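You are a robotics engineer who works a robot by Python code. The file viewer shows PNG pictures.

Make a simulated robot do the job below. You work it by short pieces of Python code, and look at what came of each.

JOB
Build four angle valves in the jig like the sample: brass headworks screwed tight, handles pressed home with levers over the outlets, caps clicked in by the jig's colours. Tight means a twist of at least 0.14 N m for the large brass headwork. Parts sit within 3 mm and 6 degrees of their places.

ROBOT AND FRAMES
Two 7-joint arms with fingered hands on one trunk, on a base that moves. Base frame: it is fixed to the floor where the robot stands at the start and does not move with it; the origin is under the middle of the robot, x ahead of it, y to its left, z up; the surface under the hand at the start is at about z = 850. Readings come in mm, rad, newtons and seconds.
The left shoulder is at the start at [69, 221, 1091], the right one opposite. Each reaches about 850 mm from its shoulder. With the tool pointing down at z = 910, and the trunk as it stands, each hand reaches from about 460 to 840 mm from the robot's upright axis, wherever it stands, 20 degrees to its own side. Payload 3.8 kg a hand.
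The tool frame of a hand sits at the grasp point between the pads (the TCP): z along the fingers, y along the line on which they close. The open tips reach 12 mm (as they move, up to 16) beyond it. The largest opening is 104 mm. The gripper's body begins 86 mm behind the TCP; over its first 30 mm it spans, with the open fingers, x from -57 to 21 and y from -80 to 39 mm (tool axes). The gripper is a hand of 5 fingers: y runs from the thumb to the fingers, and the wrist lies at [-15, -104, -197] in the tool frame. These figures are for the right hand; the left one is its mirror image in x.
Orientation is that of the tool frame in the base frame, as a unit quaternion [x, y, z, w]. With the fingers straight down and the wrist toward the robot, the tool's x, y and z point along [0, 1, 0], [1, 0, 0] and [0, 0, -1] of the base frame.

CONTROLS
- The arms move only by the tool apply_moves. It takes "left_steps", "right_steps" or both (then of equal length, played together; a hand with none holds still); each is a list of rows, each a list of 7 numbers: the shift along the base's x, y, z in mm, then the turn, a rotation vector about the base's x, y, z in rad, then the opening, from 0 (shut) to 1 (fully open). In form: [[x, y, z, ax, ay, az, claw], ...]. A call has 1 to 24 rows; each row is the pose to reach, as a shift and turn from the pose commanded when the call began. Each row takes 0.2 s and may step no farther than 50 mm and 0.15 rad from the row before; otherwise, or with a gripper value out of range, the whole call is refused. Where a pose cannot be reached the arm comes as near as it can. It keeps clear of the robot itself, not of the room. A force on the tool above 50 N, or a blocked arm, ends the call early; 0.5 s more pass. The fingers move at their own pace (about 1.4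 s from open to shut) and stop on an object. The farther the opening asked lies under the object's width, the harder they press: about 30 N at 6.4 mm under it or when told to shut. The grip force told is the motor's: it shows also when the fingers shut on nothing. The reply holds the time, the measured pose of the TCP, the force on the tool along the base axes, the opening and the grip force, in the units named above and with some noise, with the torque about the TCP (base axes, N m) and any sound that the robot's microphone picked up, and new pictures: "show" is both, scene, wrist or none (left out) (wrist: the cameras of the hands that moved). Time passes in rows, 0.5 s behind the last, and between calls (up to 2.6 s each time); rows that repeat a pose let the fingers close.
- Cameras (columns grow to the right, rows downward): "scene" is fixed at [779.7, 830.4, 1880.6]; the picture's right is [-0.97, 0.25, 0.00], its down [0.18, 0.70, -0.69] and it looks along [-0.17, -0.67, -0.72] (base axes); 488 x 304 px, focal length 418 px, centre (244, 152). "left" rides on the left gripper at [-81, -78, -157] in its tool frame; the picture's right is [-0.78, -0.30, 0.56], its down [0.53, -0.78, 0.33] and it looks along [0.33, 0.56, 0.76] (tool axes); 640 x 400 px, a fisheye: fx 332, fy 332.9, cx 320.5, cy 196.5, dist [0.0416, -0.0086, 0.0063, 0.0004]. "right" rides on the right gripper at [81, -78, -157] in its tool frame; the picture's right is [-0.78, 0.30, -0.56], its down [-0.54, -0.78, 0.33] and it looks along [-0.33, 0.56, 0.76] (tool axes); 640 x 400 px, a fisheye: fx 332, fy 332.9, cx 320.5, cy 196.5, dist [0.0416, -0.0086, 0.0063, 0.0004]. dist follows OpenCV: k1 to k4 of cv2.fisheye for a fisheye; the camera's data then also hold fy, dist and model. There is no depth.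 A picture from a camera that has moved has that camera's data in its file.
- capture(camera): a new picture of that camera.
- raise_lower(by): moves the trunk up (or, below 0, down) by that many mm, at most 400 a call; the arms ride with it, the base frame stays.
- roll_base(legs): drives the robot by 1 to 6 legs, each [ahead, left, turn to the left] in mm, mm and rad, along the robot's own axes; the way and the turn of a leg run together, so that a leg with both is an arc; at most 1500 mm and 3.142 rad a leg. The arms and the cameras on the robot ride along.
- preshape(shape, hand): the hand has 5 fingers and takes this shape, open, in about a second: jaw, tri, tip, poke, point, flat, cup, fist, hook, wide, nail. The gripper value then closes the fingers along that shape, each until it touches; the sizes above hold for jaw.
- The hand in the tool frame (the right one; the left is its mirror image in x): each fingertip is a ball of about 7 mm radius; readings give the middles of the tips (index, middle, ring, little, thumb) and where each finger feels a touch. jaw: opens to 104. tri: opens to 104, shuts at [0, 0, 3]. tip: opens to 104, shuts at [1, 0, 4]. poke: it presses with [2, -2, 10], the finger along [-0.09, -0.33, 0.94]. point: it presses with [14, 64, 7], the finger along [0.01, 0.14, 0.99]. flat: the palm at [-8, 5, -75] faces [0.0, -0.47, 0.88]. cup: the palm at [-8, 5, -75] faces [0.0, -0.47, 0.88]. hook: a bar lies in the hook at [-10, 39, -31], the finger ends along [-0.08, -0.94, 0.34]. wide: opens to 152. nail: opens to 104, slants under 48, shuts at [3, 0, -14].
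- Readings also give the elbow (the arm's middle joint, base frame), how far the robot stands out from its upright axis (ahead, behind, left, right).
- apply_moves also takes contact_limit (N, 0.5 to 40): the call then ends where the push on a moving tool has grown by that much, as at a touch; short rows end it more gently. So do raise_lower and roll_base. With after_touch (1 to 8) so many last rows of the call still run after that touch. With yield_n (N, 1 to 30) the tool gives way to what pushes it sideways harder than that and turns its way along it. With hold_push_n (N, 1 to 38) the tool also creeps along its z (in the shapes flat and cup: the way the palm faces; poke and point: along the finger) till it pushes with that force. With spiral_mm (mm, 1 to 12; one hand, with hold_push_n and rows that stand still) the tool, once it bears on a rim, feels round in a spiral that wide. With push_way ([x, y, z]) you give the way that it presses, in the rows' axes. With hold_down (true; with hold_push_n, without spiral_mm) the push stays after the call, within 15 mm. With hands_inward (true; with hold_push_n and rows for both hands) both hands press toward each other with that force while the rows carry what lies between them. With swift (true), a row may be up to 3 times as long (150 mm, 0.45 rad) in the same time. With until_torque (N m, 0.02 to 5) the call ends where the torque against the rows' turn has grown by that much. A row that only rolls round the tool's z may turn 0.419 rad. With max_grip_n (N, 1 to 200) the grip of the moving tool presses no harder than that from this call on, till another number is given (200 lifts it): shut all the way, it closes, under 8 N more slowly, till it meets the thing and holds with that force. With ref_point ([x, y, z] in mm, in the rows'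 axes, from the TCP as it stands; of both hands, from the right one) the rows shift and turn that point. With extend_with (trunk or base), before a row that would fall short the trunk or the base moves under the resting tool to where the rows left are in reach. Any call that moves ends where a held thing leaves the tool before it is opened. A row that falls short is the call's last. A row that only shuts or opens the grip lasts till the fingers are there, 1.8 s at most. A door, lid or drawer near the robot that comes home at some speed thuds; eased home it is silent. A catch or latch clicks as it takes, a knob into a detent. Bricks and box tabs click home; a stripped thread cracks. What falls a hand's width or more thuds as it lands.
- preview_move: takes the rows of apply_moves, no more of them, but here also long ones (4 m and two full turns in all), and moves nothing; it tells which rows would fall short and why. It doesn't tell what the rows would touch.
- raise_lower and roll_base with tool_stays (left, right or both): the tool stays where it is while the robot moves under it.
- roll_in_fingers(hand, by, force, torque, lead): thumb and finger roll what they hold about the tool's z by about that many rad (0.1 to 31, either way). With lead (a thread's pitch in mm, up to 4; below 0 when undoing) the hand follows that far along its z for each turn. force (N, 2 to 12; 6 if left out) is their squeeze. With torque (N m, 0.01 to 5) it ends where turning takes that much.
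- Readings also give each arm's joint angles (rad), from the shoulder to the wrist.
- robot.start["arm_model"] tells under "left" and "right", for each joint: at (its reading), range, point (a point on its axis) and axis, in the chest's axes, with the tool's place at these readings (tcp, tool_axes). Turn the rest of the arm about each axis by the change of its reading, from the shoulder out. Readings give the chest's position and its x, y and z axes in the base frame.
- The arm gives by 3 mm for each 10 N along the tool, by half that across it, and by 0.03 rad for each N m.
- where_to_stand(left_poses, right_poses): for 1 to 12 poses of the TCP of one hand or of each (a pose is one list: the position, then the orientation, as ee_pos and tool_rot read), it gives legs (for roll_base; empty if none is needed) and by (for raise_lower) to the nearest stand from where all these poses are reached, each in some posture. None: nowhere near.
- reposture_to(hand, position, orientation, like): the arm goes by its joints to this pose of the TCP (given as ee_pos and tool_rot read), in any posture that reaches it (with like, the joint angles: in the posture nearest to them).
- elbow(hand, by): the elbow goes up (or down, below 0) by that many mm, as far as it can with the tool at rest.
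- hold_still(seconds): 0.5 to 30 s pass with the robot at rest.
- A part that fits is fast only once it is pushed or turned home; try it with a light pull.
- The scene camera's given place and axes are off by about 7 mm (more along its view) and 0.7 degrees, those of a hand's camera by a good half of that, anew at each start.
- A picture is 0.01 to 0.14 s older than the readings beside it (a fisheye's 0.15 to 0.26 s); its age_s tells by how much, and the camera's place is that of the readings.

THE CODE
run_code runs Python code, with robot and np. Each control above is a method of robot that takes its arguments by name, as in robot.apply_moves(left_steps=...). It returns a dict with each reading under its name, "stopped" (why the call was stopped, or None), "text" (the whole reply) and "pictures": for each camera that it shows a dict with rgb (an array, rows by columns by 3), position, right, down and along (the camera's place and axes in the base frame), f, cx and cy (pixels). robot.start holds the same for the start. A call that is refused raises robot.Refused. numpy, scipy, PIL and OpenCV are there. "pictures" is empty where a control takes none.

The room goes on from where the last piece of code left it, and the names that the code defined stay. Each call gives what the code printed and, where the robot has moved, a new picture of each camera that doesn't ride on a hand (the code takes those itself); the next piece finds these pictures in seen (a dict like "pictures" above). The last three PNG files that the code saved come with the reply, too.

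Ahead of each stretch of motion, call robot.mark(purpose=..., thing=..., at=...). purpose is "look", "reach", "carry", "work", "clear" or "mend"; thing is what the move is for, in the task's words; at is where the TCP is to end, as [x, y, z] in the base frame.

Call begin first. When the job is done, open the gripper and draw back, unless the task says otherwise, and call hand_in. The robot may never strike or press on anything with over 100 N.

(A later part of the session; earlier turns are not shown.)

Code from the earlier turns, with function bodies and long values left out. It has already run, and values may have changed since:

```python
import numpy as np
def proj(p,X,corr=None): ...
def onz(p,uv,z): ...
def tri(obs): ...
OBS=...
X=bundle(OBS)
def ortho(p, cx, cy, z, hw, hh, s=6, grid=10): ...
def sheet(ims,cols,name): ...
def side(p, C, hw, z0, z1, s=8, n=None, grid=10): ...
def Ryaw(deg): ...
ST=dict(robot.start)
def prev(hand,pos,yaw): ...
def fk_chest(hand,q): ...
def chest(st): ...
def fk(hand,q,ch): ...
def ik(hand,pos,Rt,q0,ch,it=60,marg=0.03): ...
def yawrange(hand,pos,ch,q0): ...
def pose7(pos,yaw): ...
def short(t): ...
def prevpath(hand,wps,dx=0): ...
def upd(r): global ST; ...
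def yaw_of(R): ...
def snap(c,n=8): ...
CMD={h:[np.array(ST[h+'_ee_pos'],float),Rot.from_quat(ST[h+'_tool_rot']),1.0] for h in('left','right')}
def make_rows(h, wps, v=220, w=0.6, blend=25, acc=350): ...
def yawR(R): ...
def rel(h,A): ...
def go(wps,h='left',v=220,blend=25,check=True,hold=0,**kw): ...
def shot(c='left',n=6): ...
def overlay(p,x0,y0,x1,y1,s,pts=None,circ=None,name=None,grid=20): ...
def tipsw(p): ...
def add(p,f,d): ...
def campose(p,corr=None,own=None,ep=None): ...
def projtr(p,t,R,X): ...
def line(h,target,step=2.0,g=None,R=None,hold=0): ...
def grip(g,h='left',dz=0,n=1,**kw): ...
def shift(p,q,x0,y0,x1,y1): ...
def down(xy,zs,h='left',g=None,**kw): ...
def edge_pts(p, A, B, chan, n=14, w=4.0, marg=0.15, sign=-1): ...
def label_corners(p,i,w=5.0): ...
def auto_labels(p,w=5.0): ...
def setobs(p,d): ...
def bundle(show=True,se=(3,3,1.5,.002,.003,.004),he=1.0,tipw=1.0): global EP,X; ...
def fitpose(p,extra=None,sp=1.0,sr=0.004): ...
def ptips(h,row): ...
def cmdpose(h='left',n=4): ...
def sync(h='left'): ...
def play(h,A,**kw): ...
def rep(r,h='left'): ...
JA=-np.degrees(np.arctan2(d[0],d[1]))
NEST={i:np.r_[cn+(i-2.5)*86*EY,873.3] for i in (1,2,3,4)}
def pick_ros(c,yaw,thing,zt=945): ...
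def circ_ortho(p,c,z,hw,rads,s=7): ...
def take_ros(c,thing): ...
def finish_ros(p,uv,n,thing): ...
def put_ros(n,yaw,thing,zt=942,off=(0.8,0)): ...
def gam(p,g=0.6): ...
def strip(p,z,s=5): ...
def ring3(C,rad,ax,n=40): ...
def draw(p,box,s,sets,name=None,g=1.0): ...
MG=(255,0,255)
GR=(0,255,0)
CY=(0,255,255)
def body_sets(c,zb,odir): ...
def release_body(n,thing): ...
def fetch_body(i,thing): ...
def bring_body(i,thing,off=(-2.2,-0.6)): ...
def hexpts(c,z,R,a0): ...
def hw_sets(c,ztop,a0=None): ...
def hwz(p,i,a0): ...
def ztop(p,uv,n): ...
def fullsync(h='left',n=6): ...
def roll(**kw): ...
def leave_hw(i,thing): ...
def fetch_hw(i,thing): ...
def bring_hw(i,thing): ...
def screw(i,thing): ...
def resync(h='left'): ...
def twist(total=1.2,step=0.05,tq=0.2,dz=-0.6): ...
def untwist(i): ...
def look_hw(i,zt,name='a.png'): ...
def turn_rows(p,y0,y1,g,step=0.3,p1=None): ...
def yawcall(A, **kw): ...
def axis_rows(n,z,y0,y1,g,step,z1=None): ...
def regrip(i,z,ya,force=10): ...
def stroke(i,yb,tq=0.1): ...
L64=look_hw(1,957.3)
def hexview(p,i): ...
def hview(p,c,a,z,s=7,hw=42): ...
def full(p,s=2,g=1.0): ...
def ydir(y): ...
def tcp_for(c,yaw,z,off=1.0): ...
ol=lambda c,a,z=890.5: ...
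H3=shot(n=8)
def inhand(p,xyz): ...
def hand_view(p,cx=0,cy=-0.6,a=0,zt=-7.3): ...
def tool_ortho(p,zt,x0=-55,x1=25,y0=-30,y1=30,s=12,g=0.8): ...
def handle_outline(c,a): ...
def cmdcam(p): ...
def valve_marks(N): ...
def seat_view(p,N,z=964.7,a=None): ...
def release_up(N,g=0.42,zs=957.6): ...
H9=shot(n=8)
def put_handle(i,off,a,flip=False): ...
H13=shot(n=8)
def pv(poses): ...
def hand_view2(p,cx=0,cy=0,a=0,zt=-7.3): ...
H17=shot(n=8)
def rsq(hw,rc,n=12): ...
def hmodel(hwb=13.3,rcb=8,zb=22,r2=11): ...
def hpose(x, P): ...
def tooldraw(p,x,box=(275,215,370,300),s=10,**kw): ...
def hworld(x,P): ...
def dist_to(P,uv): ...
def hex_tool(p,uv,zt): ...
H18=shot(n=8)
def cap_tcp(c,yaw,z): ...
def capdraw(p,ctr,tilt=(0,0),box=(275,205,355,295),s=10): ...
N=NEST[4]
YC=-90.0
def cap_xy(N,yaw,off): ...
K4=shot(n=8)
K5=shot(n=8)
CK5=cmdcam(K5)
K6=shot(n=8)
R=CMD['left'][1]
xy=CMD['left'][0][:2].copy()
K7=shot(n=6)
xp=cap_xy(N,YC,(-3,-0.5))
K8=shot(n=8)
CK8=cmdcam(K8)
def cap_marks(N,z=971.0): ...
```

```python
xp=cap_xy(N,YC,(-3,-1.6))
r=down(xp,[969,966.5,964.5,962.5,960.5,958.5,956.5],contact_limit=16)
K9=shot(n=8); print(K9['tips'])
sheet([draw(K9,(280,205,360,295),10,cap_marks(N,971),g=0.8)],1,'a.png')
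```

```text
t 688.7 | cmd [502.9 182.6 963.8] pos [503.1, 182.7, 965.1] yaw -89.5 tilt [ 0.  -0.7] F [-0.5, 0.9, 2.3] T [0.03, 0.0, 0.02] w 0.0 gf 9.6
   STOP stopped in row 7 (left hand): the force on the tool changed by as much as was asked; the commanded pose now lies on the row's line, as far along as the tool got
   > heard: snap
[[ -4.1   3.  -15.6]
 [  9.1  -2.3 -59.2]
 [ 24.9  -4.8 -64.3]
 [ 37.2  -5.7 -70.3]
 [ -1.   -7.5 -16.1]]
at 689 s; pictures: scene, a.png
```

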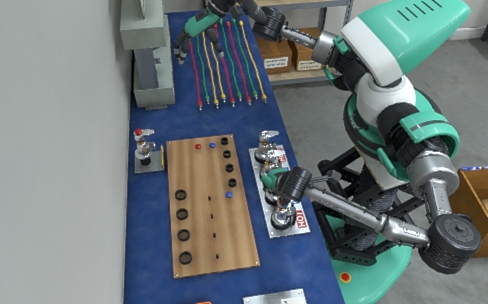

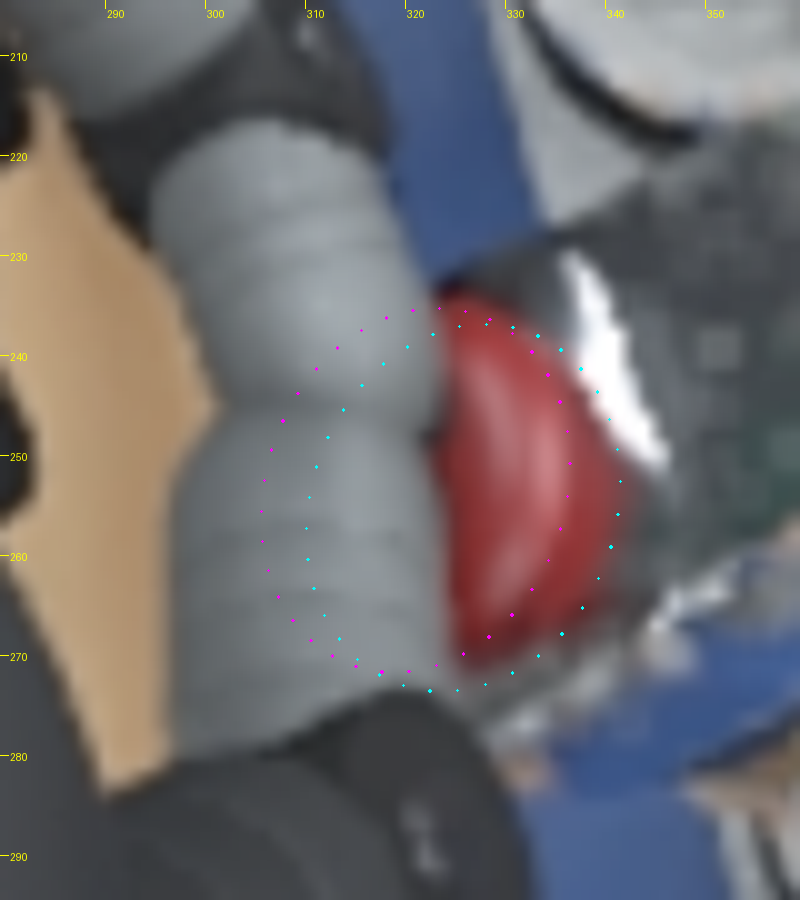

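```python
def hover_cap(c,yaw,via):
    T=cap_tcp(c,yaw,856)
    robot.mark(purpose='reach',thing='next cap',at=[float(T[0]),float(T[1]),851.0])
    p=CMD['left'][0]
    r=go([(np.r_[p[:2],988],None,0.08)]+via+[(np.r_[T[:2]+[-4,0],905],yaw,0.32),(np.r_[T[:2],880],yaw,0.32),(T,yaw,0.31)],v=200,blend=12,hold=2)
    return T
cB2=X['capB2']
T=hover_cap(cB2,-72,[([560,130,985],-80,0.25)])
K10=shot(n=6); print(K10['tips'])
sheet([capdraw(K10,[-2,-0.7,-9.7],box=(280,205,360,295))],1,'a.png'); full(K10).save('b.png')
```

```text
t 691.1 | cmd [627.8  58.  856. ] pos [627.3, 58.4, 857.1] yaw -71.9 tilt [ 0.  -0.2] F [0.09, 0.11, -0.15] T [0.0, 0.07, 0.01] w 31.9 gf 0.0
[[ -1.7  23.2 -14.1]
 [  8.8  -4.6 -47.7]
 [ 25.3  -6.7 -54.5]
 [ 36.3  -7.5 -61.9]
 [ -2.7 -23.4 -15.8]]
at 691 s; pictures: scene, a.png, b.png
```

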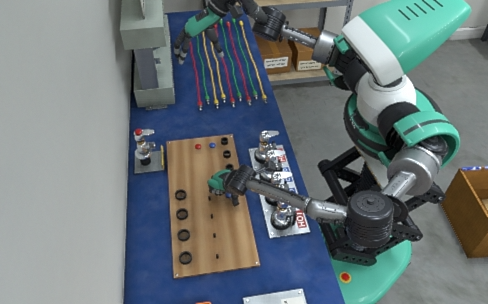

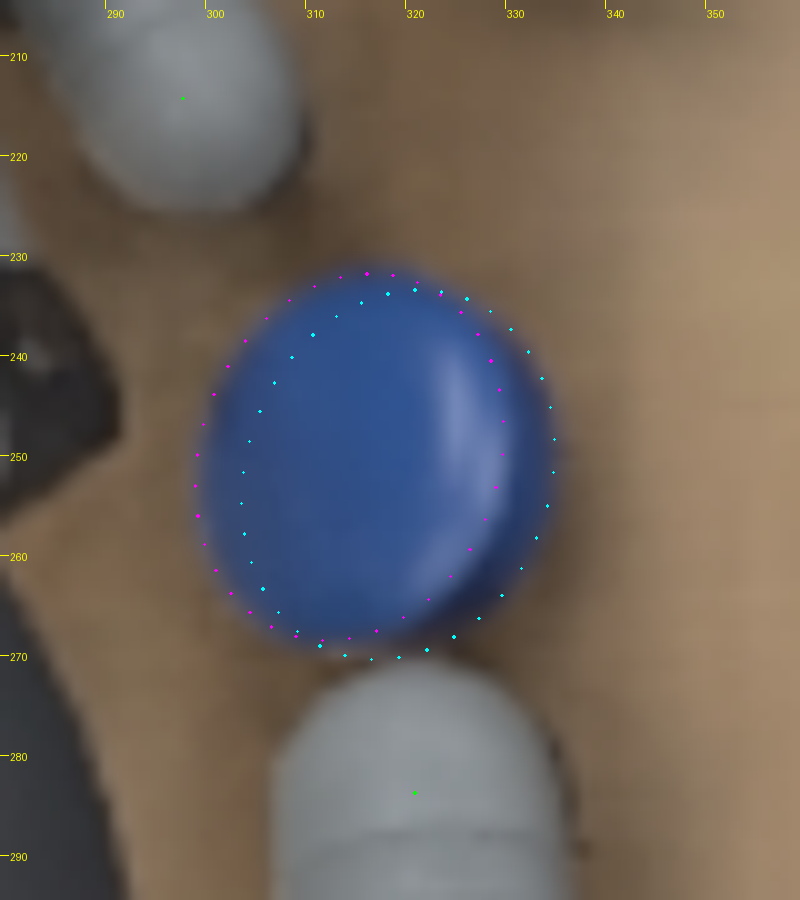

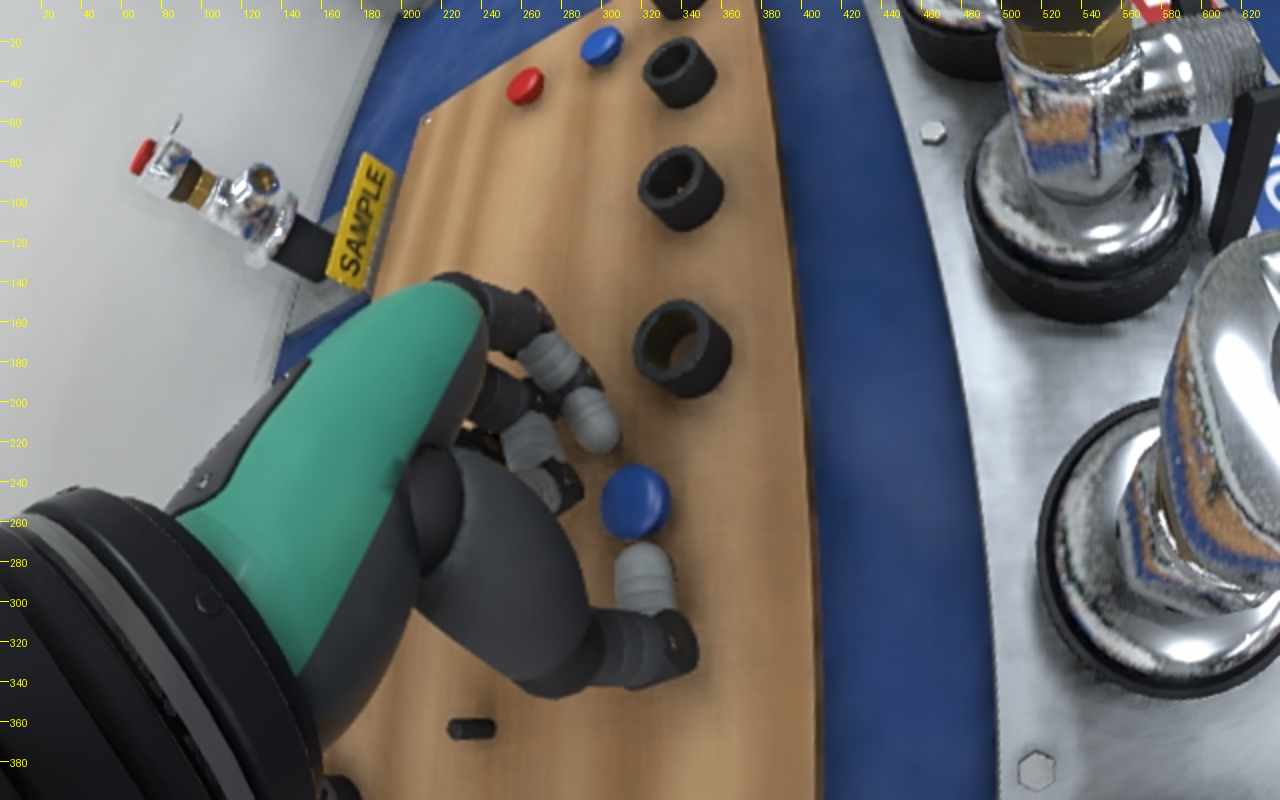

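```python
def pick_cap():
    r=grip(0.31,n=3,hold_push_n=3,max_grip_n=5)
    r=grip(0.0,n=6,max_grip_n=5,hold_push_n=3)
    assert 13<ST['left_grip_width']<21
def carry_cap(i,via,name):
    N=NEST[i]; xy=cap_xy(N,YC,(-2,-0.3))
    robot.mark(purpose='carry',thing=name,at=[float(xy[0]),float(xy[1]),959.0])
    p0=CMD['left'][0].copy()
    r=down(p0,[857,865,873,881])
    assert ST['left_grip_width']>10
    r=go(via+[(np.r_[xy,987],YC,None),(np.r_[xy,970],YC,None)],v=200,blend=15,hold=2)
    return xy
pick_cap()
N=NEST[3]
xy=carry_cap(3,[([615,62,940],-78,None),([555,80,990],-86,None)],'blue cap onto the third valve')
K11=shot(n=8); CK11=cmdcam(K11); print(K11['tips'])
sheet([capdraw(K11,[-2,-0.3,-14.5]),seat_view(CK11,N,964.7)],2,'a.png')
```

```text
t 692.1 | cmd [627.5  58.4 853. ] pos [627.7, 57.6, 853.7] yaw -71.9 tilt [ 0.  -0.2] F [-0.14, 0.07, 0.32] T [-0.02, -0.01, 0.02] w 31.9 gf 0.1
t 694.6 | cmd [627.8  58.5 851.4] pos [627.8, 58.4, 851.9] yaw -71.9 tilt [ 0.2 -0.3] F [-0.37, 0.52, 2.94] T [-0.02, 0.02, 0.0] w 16.0 gf 5.1
   > left_touch: [[-2.5, 9.9, -13.2], -, -, -, [-2.6, -11.0, -14.5]]
t 695.9 | cmd [627.8  58.5 881. ] pos [627.5, 57.5, 880.6] yaw -71.9 tilt [ 0.1 -0.2] F [-0.1, 0.6, 0.7] T [0.01, 0.02, -0.03] w 15.7 gf 4.3
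   > left_touch: [[-3.0, 10.1, -13.2], -, -, -, [-2.9, -11.1, -12.9]]
t 698.3 | cmd [495.3  98.1 970. ] pos [494.2, 98.0, 968.5] yaw -89.7 tilt [ 0.  -0.1] F [0.18, 0.11, -0.39] T [0.01, 0.03, 0.02] w 15.7 gf 4.8
   > left_touch: [[-2.9, 10.4, -13.0], -, -, -, [-2.2, -13.1, -12.9]]
[[ -2.8  15.4 -12.5]
 [  8.2  -2.2 -56.8]
 [ 25.3  -4.4 -64.6]
 [ 36.9  -5.8 -69.1]
 [ -2.  -16.8 -14.4]]
at 698 s; pictures: scene, a.png
```

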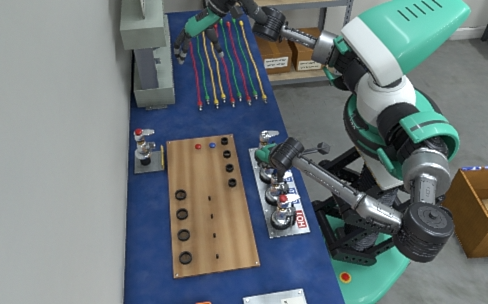

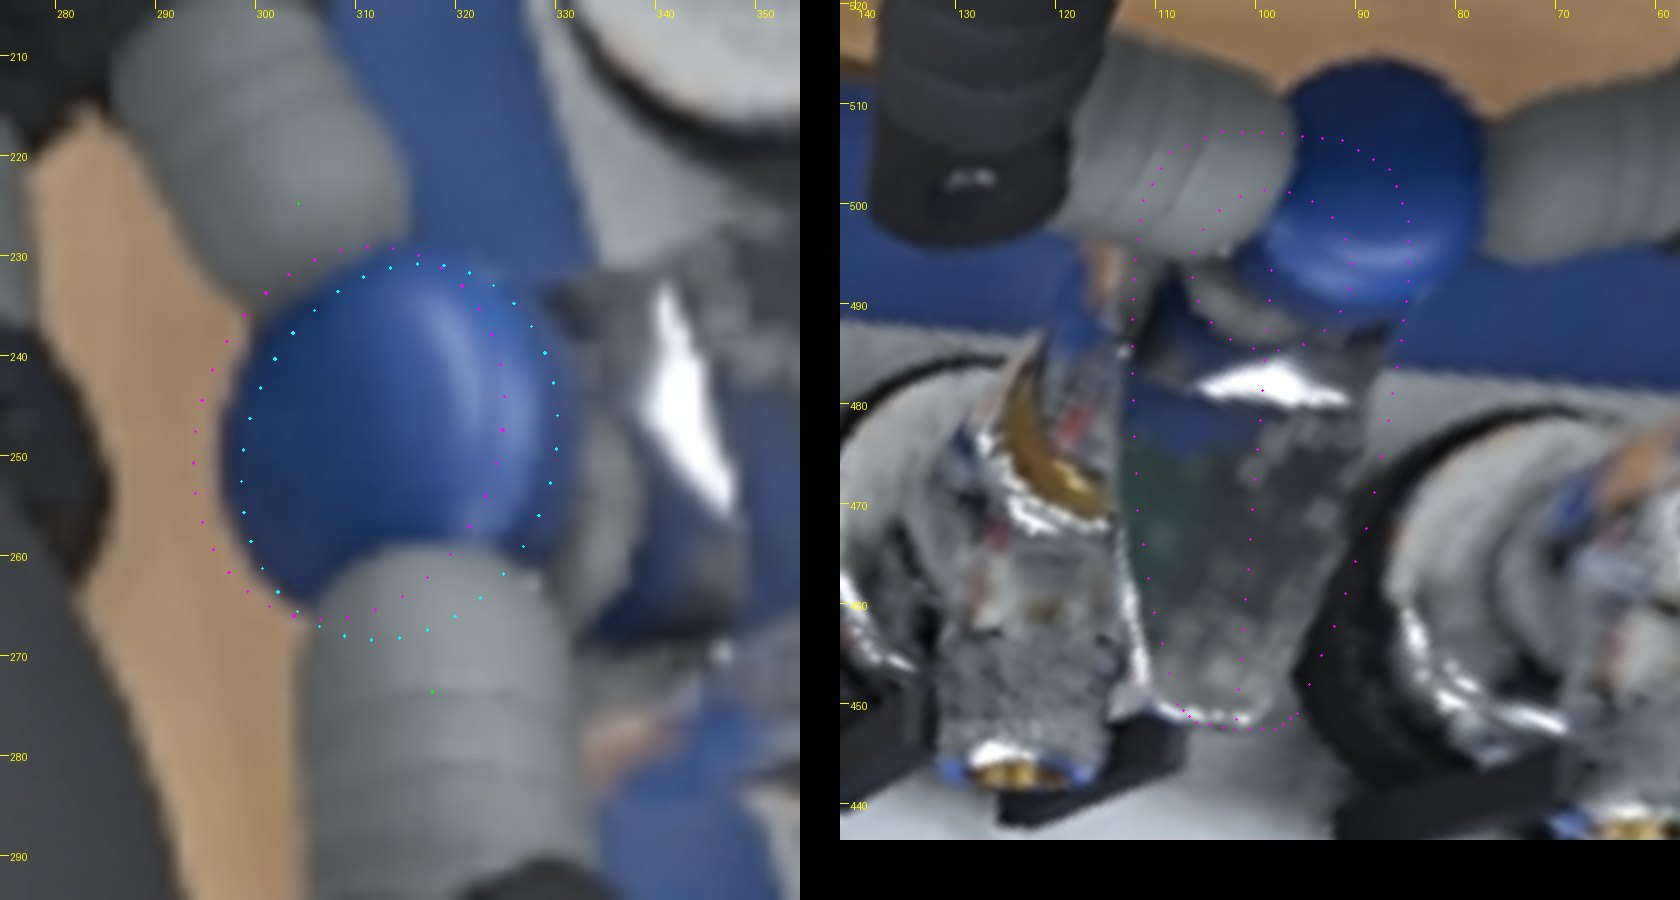

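```python
setobs(K11,auto_labels(K11)); fitpose(K11)
Ls=sorted([k for k in globals() if k[0]=='L' and k[1:].isdigit()],key=lambda k:int(k[1:]))
for k in Ls[-14:]: print(k,np.round(globals()[k]['position']),'own' in globals()[k])
def outlet_marks(N,a=180+JA,z=902.3,L=34.7):
    d=ydir(a); C=np.array([N[0],N[1],z])+L*d
    return [(ring3(C,10.3,d,30),MG),(ring3(C,6.5,d,20),CY),(np.array([[N[0],N[1],z+10.3]])+np.arange(12,35,2)[:,None]*d,GR)]
def around(p,P,hw,s,sets,g=0.8):
    u,v=proj(p,np.array([P]))[0].round().astype(int); H,W=p['rgb'].shape[:2]
    x0=int(np.clip(u-hw,0,W-2*hw)); y0=int(np.clip(v-hw,0,H-2*hw))
    return draw(p,(x0,y0,x0+2*hw,y0+2*hw),s,sets,g=g)
def outl(p,i,**kw):
    N=NEST[i]; return around(p,np.array([N[0],N[1],902])+28*ydir(175.5),26,9,outlet_marks(N,**kw))
sheet([outl(H3,1),outl(H9,2),outl(K11,3),outl(K4,4)]+[outl(L64,i) for i in (1,2,3,4)],4,'a.png')
```

```text
fitpose n 16 [-0.36 -0.55  0.35] [-0.06  0.07  0.07] rms 1.08
L53 [ 454.  121. 1093.] True
L54 [ 454.  120. 1091.] True
L55 [ 409.   93. 1090.] True
L56 [ 542.  113. 1089.] True
L57 [ 383.   56. 1090.] True
L58 [ 387.   65. 1090.] True
L59 [ 382.   53. 1134.] True
L60 [ 373.  -39. 1096.] True
L61 [ 486.   39. 1090.] True
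L62 [ 488.   38. 1091.] True
L63 [ 440.   31. 1091.] True
L64 [ 380.  -25. 1091.] True
L65 [ 477.   38. 1091.] True
L66 [ 461.   37. 1135.] True
at 698 s; pictures: a.png
```

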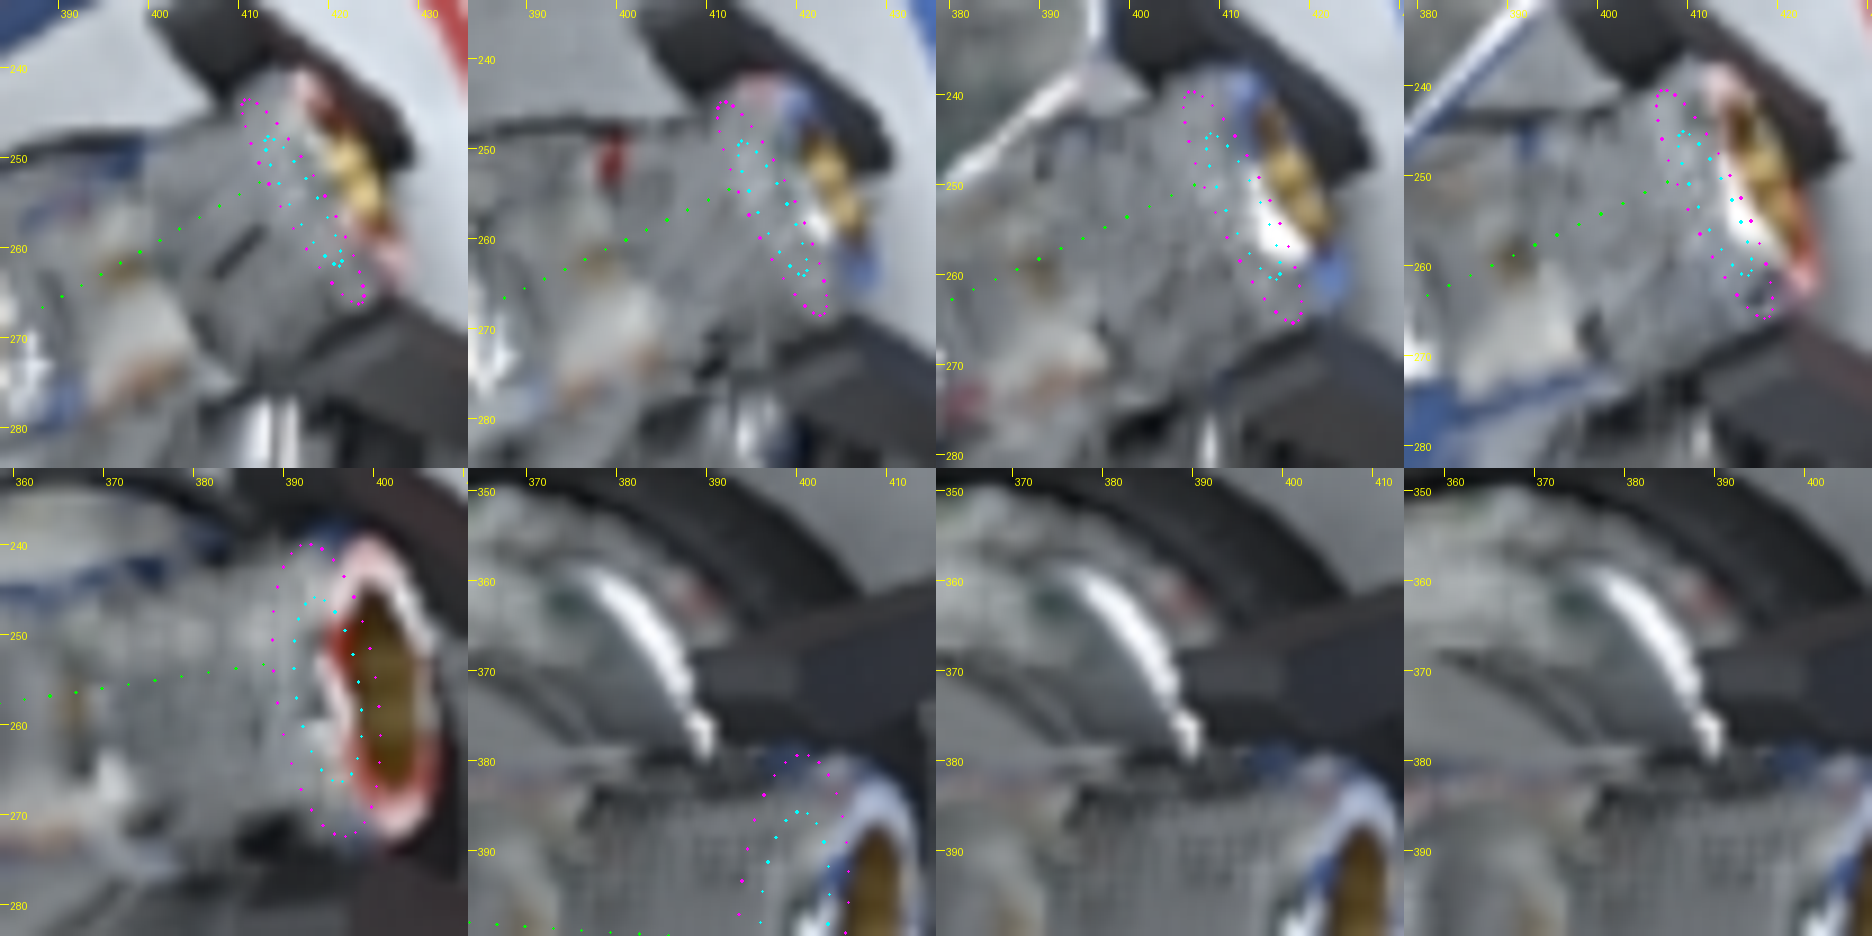

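```python
P=tri([(H3,(421.8,252.5)),(L64,(401.0,256.0))]); print(P, np.degrees(np.arctan2(P[1]-NEST[1][1],P[0]-NEST[1][0])), np.hypot(*(P[:2]-NEST[1][:2])))
for p,i,uv in [(H3,1,(421.8,252.5)),(H9,2,(423.3,253.5)),(K11,3,(417.8,250.0)),(K4,4,(418.3,250.0))]:
    Q=onz(p,uv,P[2]); print(i,Q,np.degrees(np.arctan2(Q[1]-NEST[i][1],Q[0]-NEST[i][0])).round(1))
ims=[hview(p,NEST[3],175.5,964.7,s=8,hw=40) for p in (H17,H18,K4,K11)]+[hview(p,NEST[2],175.5,964.7,s=8,hw=40) for p in (K11,H13)]+[hview(p,NEST[1],175.5,964.7,s=8,hw=40) for p in (H9,K11)]
sheet(ims,3,'a.png')
```

```text
[441.02 -69.33 903.39] 174.52216028612432 39.04832130103533
1 [441.06 -69.42 903.39] 174.6
2 [446.49  16.   903.39] 175.3
3 [454.32 101.85 903.39] 175.0
4 [460.72 187.16 903.39] 175.6
at 698 s; pictures: a.png
```

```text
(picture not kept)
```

```python
for n in OBS: OBS[n]=[(q,uv) for q,uv in OBS[n] if q is not K11]
def set_cap(Nc,off):
    xy=cap_xy(Nc,YC,off)
    r=down(xy,[966,963,961,959.5,958,956.5,955],contact_limit=2.5)
    assert r['stopped'] and 956<CMD['left'][0][2]<962, 'touch at an odd height'
    R=CMD['left'][1]; p=CMD['left'][0].copy()
    r=play('left',[(p,R,0.30)])
    k=shot(n=6)
    xp=cap_xy(Nc,YC,(-3,-1.6))
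    r=play('left',[(np.r_[p[:2],965],R,0.30),(np.r_[xp,972],R,0.26),(np.r_[xp,972],R,0.0)],max_grip_n=10)
    k2=shot(n=6)
    return xp,k,k2,cmdcam(k2)
def press_cap(xp,name):
    robot.mark(purpose='work',thing=name,at=[float(xp[0]),float(xp[1]),964.0])
    r=down(xp,[969,966.5,964.5,962.5,960.5,958.5,956.5],contact_limit=16)
    return 'snap' in r['text']
Nc=NEST[3]+[0.3,0.4,0]
xp,K12,K13,CK13=set_cap(Nc,(-3.1,0.0))
sheet([capdraw(K12,[-3.1,0,-13]),draw(CK13,(285,205,365,295),10,cap_marks(Nc,972.5),g=0.8)],2,'a.png')
```

```text
t 700.1 | cmd [496.8  98.7 959. ] pos [497.3, 98.2, 958.7] yaw -89.7 tilt [-0.1 -0.1] F [-0.4, -0.3, 1.2] T [0.01, -0.01, -0.01] w 16.0 gf 4.8
   STOP stopped in row 6 (left hand): the force on the tool changed by as much as was asked; the commanded pose now lies on the row's line, as far along as the tool got
   > left_touch: [[-3.7, 10.5, -12.7], -, -, -, [-1.8, -12.1, -12.5]]
t 701.6 | cmd [496.8  98.7 959. ] pos [497.5, 98.3, 958.7] yaw -89.7 tilt [-0.1 -0.1] F [-0.16, 0.12, 0.65] T [-0.02, 0.01, 0.0] w 32.0 gf 0.1
t 704.1 | cmd [496.6  97.2 972. ] pos [496.1, 95.8, 971.2] yaw -89.7 tilt [-0.1 -0.1] F [-0.7, 0.1, 0.7] T [0.02, 0.03, 0.02] w 0.1 gf 7.4
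at 704 s; pictures: scene, a.png
```

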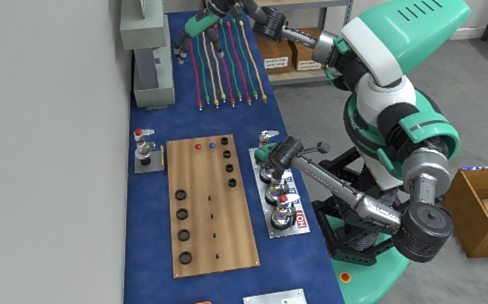

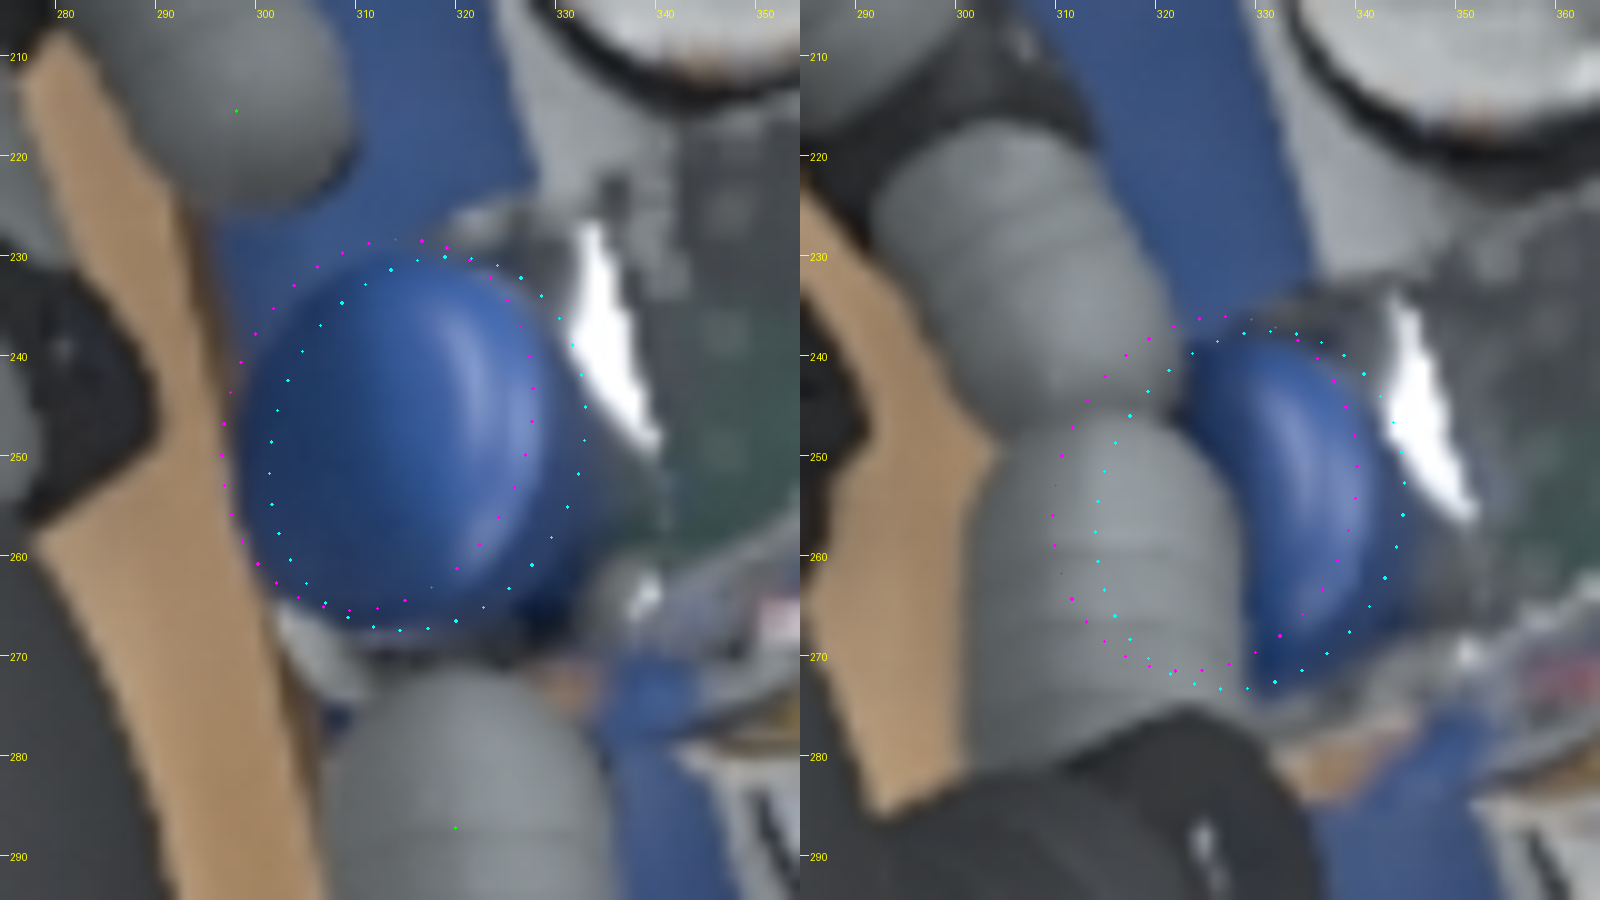

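```python
ok=press_cap(xp+[0,0.9],'click the blue cap into the third handle'); print(ok)
assert ok
cB1=X['capB1']
T=hover_cap(cB1,-85,[([560,20,990],-88,0.2),([615,-120,945],-85,0.32)])
K14=shot(n=6); print(K14['tips'])
sheet([capdraw(K14,[-2,-0.7,-9.7],box=(280,205,360,295))],1,'a.png'); full(K14).save('b.png')
```

```text
t 706.1 | cmd [496.6  98.1 956.5] pos [496.6, 96.4, 963.9] yaw -89.5 tilt [ 0.1 -0.5] F [-0.8, 0.2, 16.2] T [0.0, 0.1, 0.01] w 0.1 gf 10.4
   > heard: snap
True
t 709.2 | cmd [ 636.1 -161.6  856. ] pos [635.8, -161.0, 854.6] yaw -84.8 tilt [ 0.  -0.1] F [0.03, -0.07, 0.08] T [0.0, -0.02, 0.0] w 32.5 gf 0.1
[[ -2.2  23.9 -13.1]
 [  8.7  -4.2 -46.6]
 [ 25.2  -5.8 -55.1]
 [ 35.6  -7.9 -62.7]
 [ -2.1 -25.6 -14.7]]
at 709 s; pictures: scene, a.png, b.png
```

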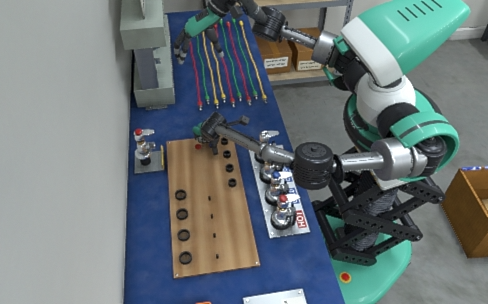

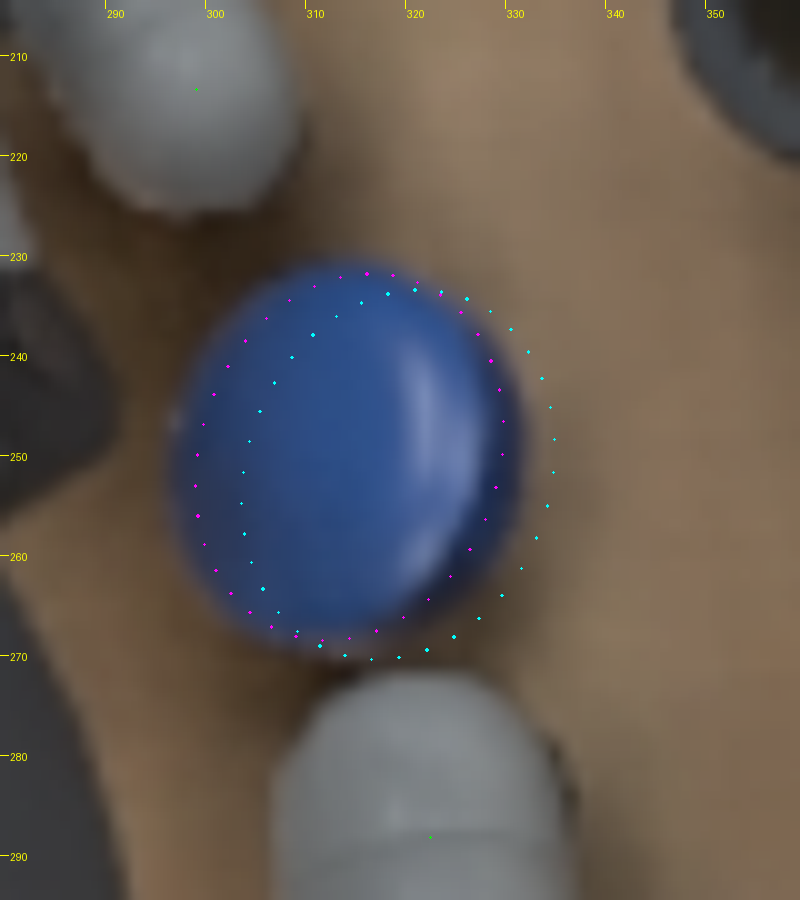

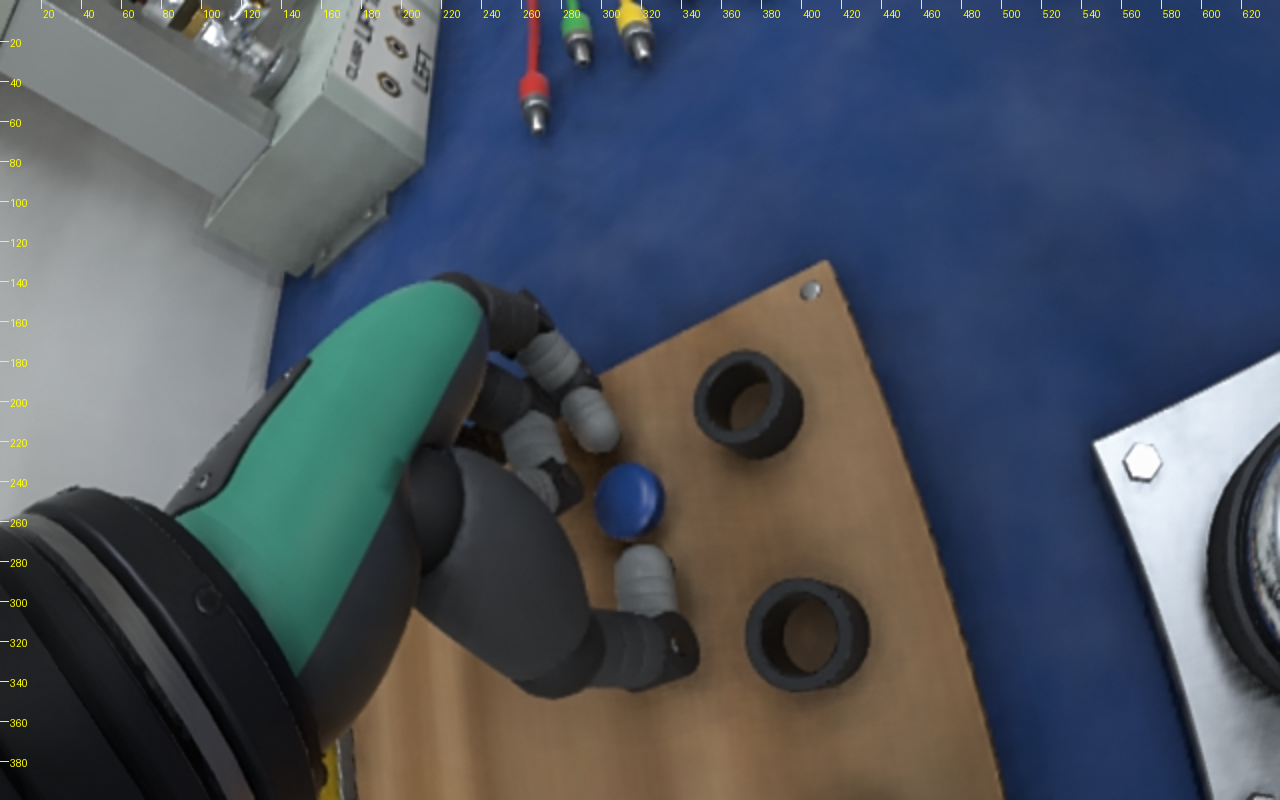

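```python
def pick_cap(shift=(0,0)):
    p,R,_=CMD['left']; p=p+R.apply([shift[0],shift[1],0])
    r=play('left',[(p,R,0.31)]*3,hold_push_n=3,max_grip_n=5)
    r=grip(0.0,n=6,max_grip_n=5,hold_push_n=3)
    assert 13<ST['left_grip_width']<21
pick_cap((0.8,0))
N=NEST[2]
xy=carry_cap(2,[([618,-140,940],-87,None),([545,-50,992],-90,None)],'blue cap onto the second valve')
K15=shot(n=8); CK15=cmdcam(K15); print(K15['tips'])
sheet([capdraw(K15,[-2,-0.3,-14.5]),seat_view(CK15,N,964.7)],2,'a.png')
```

```text
t 710.2 | cmd [ 636.3 -161.1  852. ] pos [637.1, -162.6, 851.9] yaw -84.8 tilt [ 0.  -0.1] F [-0.16, 0.18, 0.01] T [-0.03, 0.02, 0.0] w 32.5 gf 0.0
   > left_touch: [[-5.2, 19.9, -5.4], -, -, -, -]
t 713.0 | cmd [ 635.9 -161.3  849.7] pos [637.2, -161.3, 850.7] yaw -84.8 tilt [ 0.1 -0.3] F [0.74, 0.01, 2.91] T [-0.02, 0.02, 0.0] w 16.3 gf 4.7
   > left_touch: [[-4.1, 10.4, -12.4], -, -, -, [-2.1, -11.4, -15.3]]
t 714.2 | cmd [ 635.9 -161.3  881. ] pos [635.2, -161.0, 880.5] yaw -85.0 tilt [ 0.1 -0.2] F [0.3, -0.1, 0.4] T [-0.02, 0.01, 0.02] w 16.3 gf 5.1
   > left_touch: [[-2.5, 10.1, -13.6], -, -, -, [-2.2, -11.9, -14.5]]
t 716.9 | cmd [488.6  12.4 970. ] pos [488.6, 11.3, 969.3] yaw -89.7 tilt [-0.1 -0.3] F [0.23, -0.25, -0.21] T [0.01, 0.01, 0.01] w 16.2 gf 5.5
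   > left_touch: [[-2.6, 10.4, -13.5], -, -, -, [-1.6, -12.4, -14.5]]
[[ -2.8  16.1 -13.2]
 [  8.9  -3.2 -56.7]
 [ 25.2  -5.  -63.9]
 [ 38.   -6.  -68.8]
 [ -2.9 -17.3 -14.1]]
at 717 s; pictures: scene, a.png
```

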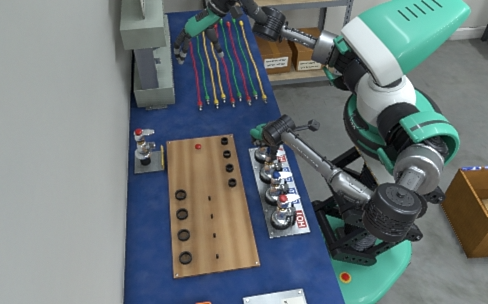

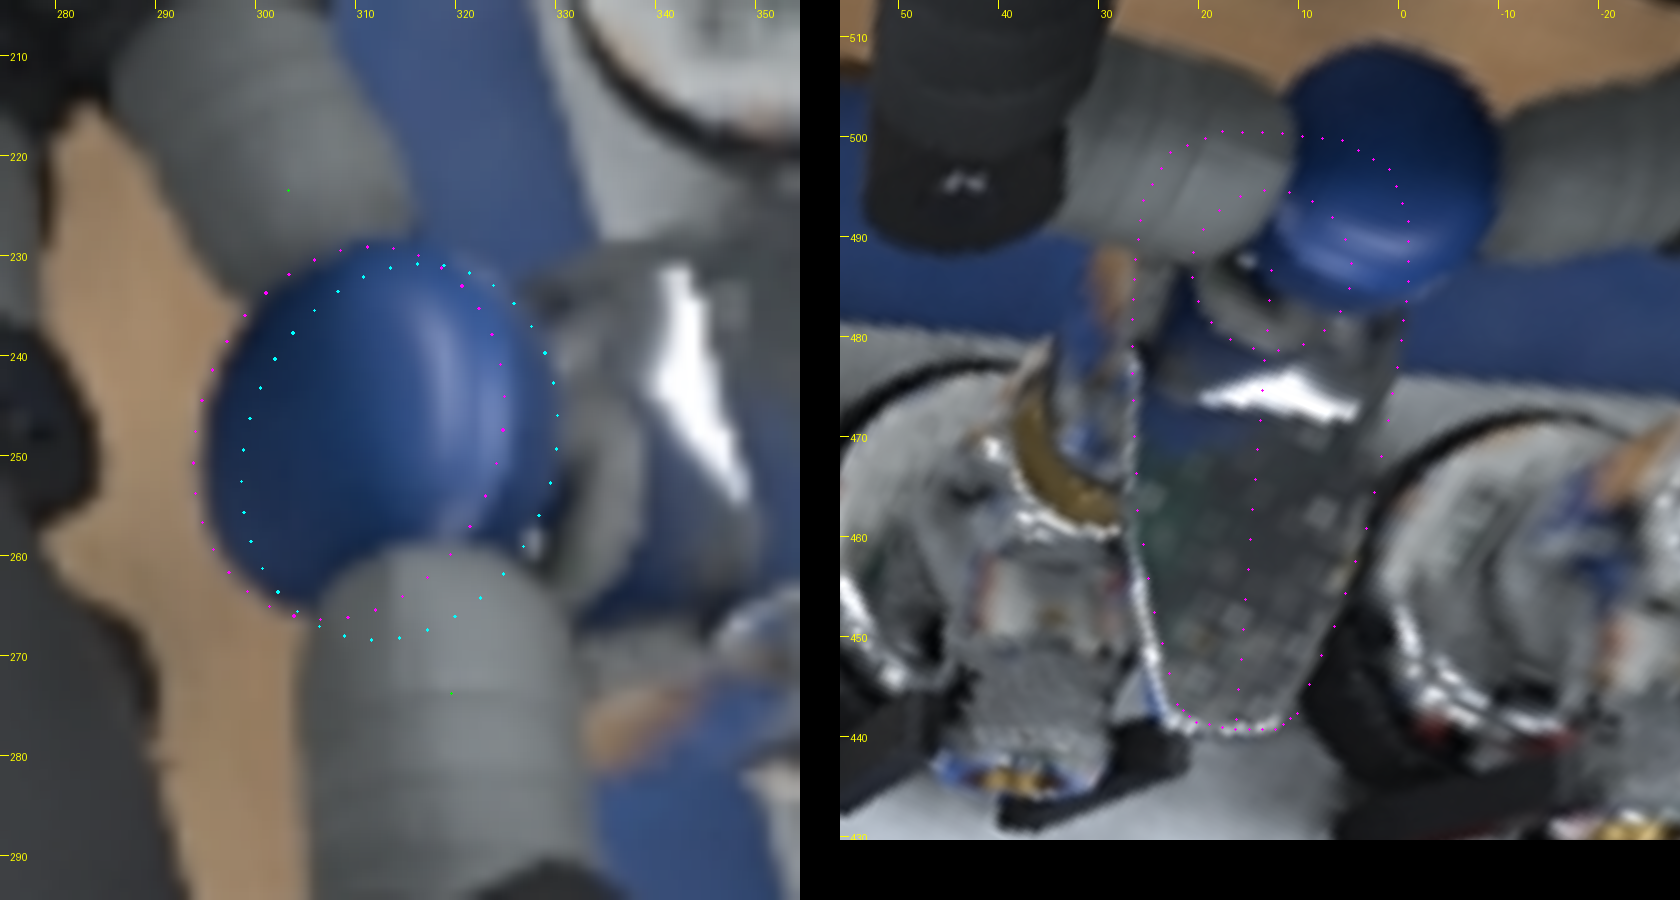

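```python
Nc=NEST[2]+[-0.2,0.2,0]
xp,K16,K17,CK17=set_cap(Nc,(-2.3,-0.2))
sheet([capdraw(K16,[-2.3,-0.2,-13]),draw(CK17,(285,205,365,295),10,cap_marks(Nc,972.5),g=0.8)],2,'a.png')
```

```text
t 718.8 | cmd [488.5  12.7 958.9] pos [487.8, 11.3, 958.4] yaw -89.7 tilt [-0.1 -0.3] F [-0.6, -0.8, 0.8] T [-0.02, 0.03, 0.01] w 16.3 gf 4.6
   STOP stopped in row 7 (left hand): the force on the tool changed by as much as was asked; the commanded pose now lies on the row's line, as far along as the tool got
   > left_touch: [[-3.9, 10.1, -13.0], -, -, -, [-2.7, -12.1, -15.3]]
t 720.4 | cmd [488.5  12.7 958.9] pos [488.0, 11.3, 957.9] yaw -89.7 tilt [-0.1 -0.3] F [-0.26, -0.08, 0.68] T [-0.05, 0.0, 0.02] w 32.2 gf 0.0
t 723.0 | cmd [489.4  11.3 972. ] pos [490.8, 11.8, 970.8] yaw -89.7 tilt [-0.1 -0.3] F [-1.0, 0.0, 0.0] T [0.0, 0.0, 0.01] w 0.0 gf 9.9
at 723 s; pictures: scene, a.png
```

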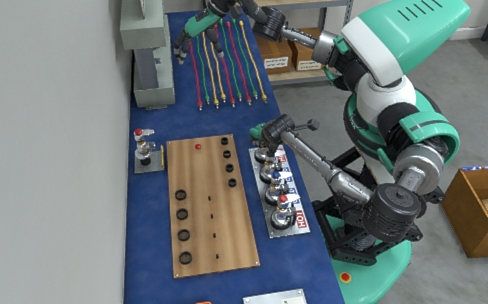

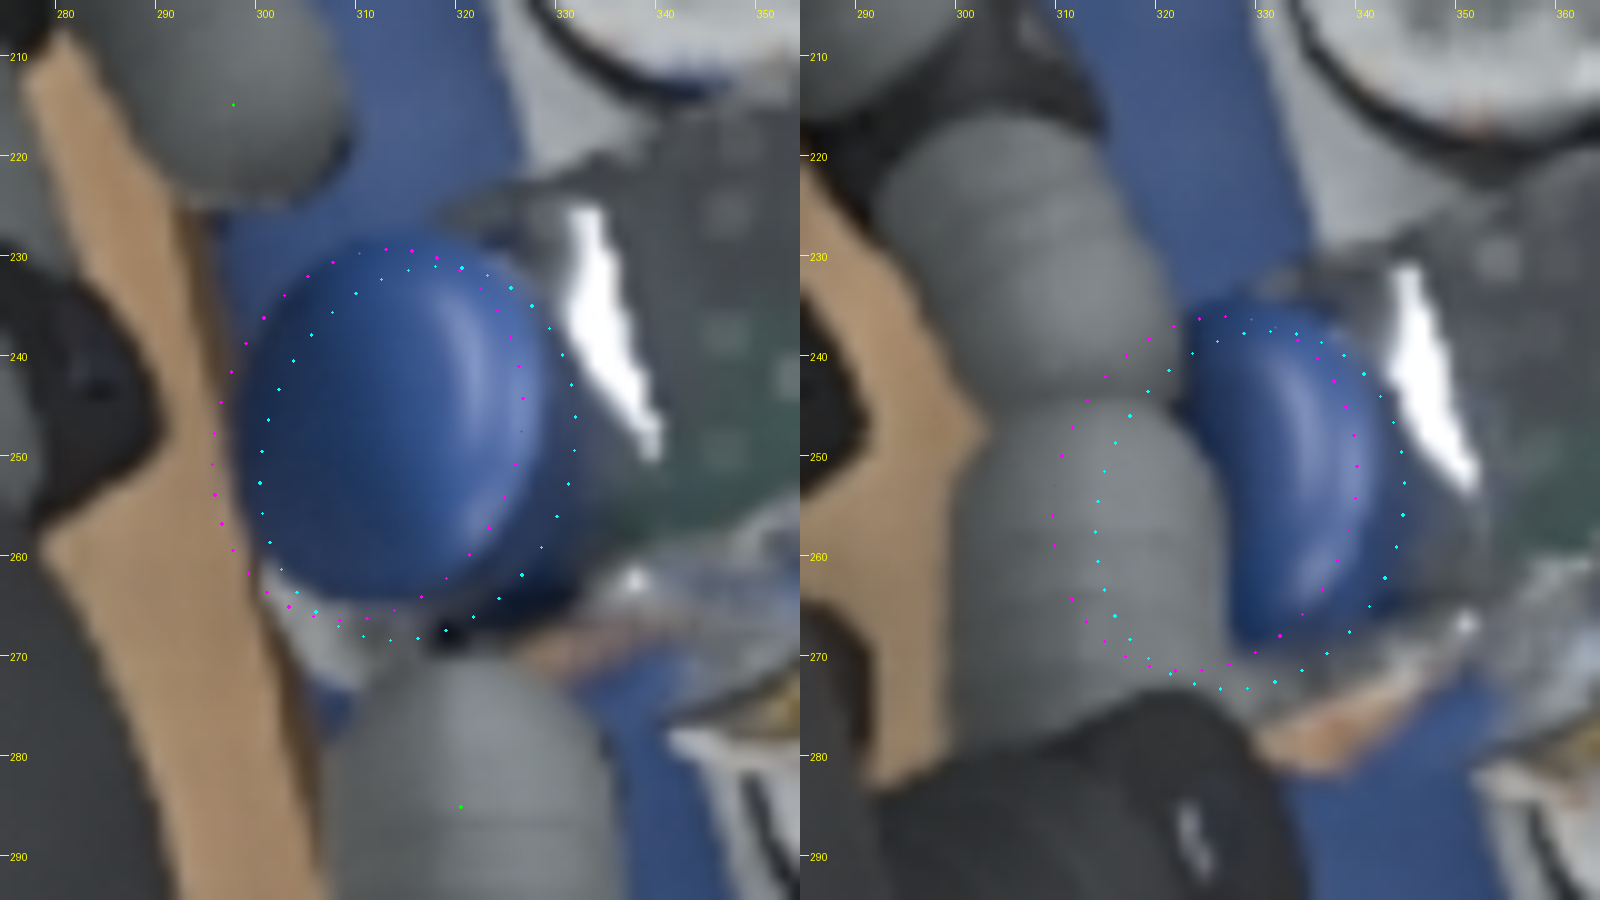

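```python
ok=press_cap(xp+[-0.6,-0.9],'click the blue cap into the second handle'); print(ok)
assert ok
cR1=X['capR1']
T=hover_cap(cR1,-82,[([560,-45,990],-88,0.2),([655,-140,935],-83,0.32)])
K18=shot(n=6); print(K18['tips'])
sheet([capdraw(K18,[-2,-0.7,-9.7],box=(280,205,360,295))],1,'a.png')
```

```text
t 725.3 | cmd [488.8  10.6 964.2] pos [489.0, 9.7, 964.4] yaw -89.3 tilt [ 0.1 -0.8] F [0.8, -0.3, 3.8] T [0.0, 0.01, -0.02] w 0.0 gf 10.4
   STOP stopped in row 7 (left hand): the force on the tool changed by as much as was asked; the commanded pose now lies on the row's line, as far along as the tool got
   > heard: snap
True
t 728.4 | cmd [ 684.  -167.3  856. ] pos [684.0, -166.7, 855.2] yaw -81.7 tilt [ 0.1 -0.2] F [0.0, 0.38, -0.18] T [0.0, -0.03, -0.01] w 31.6 gf 0.0
[[ -1.8  23.2 -13.4]
 [  8.3  -4.4 -46.6]
 [ 25.1  -6.8 -55.5]
 [ 37.3  -7.7 -61.4]
 [ -0.9 -24.6 -14.8]]
at 728 s; pictures: scene, a.png
```

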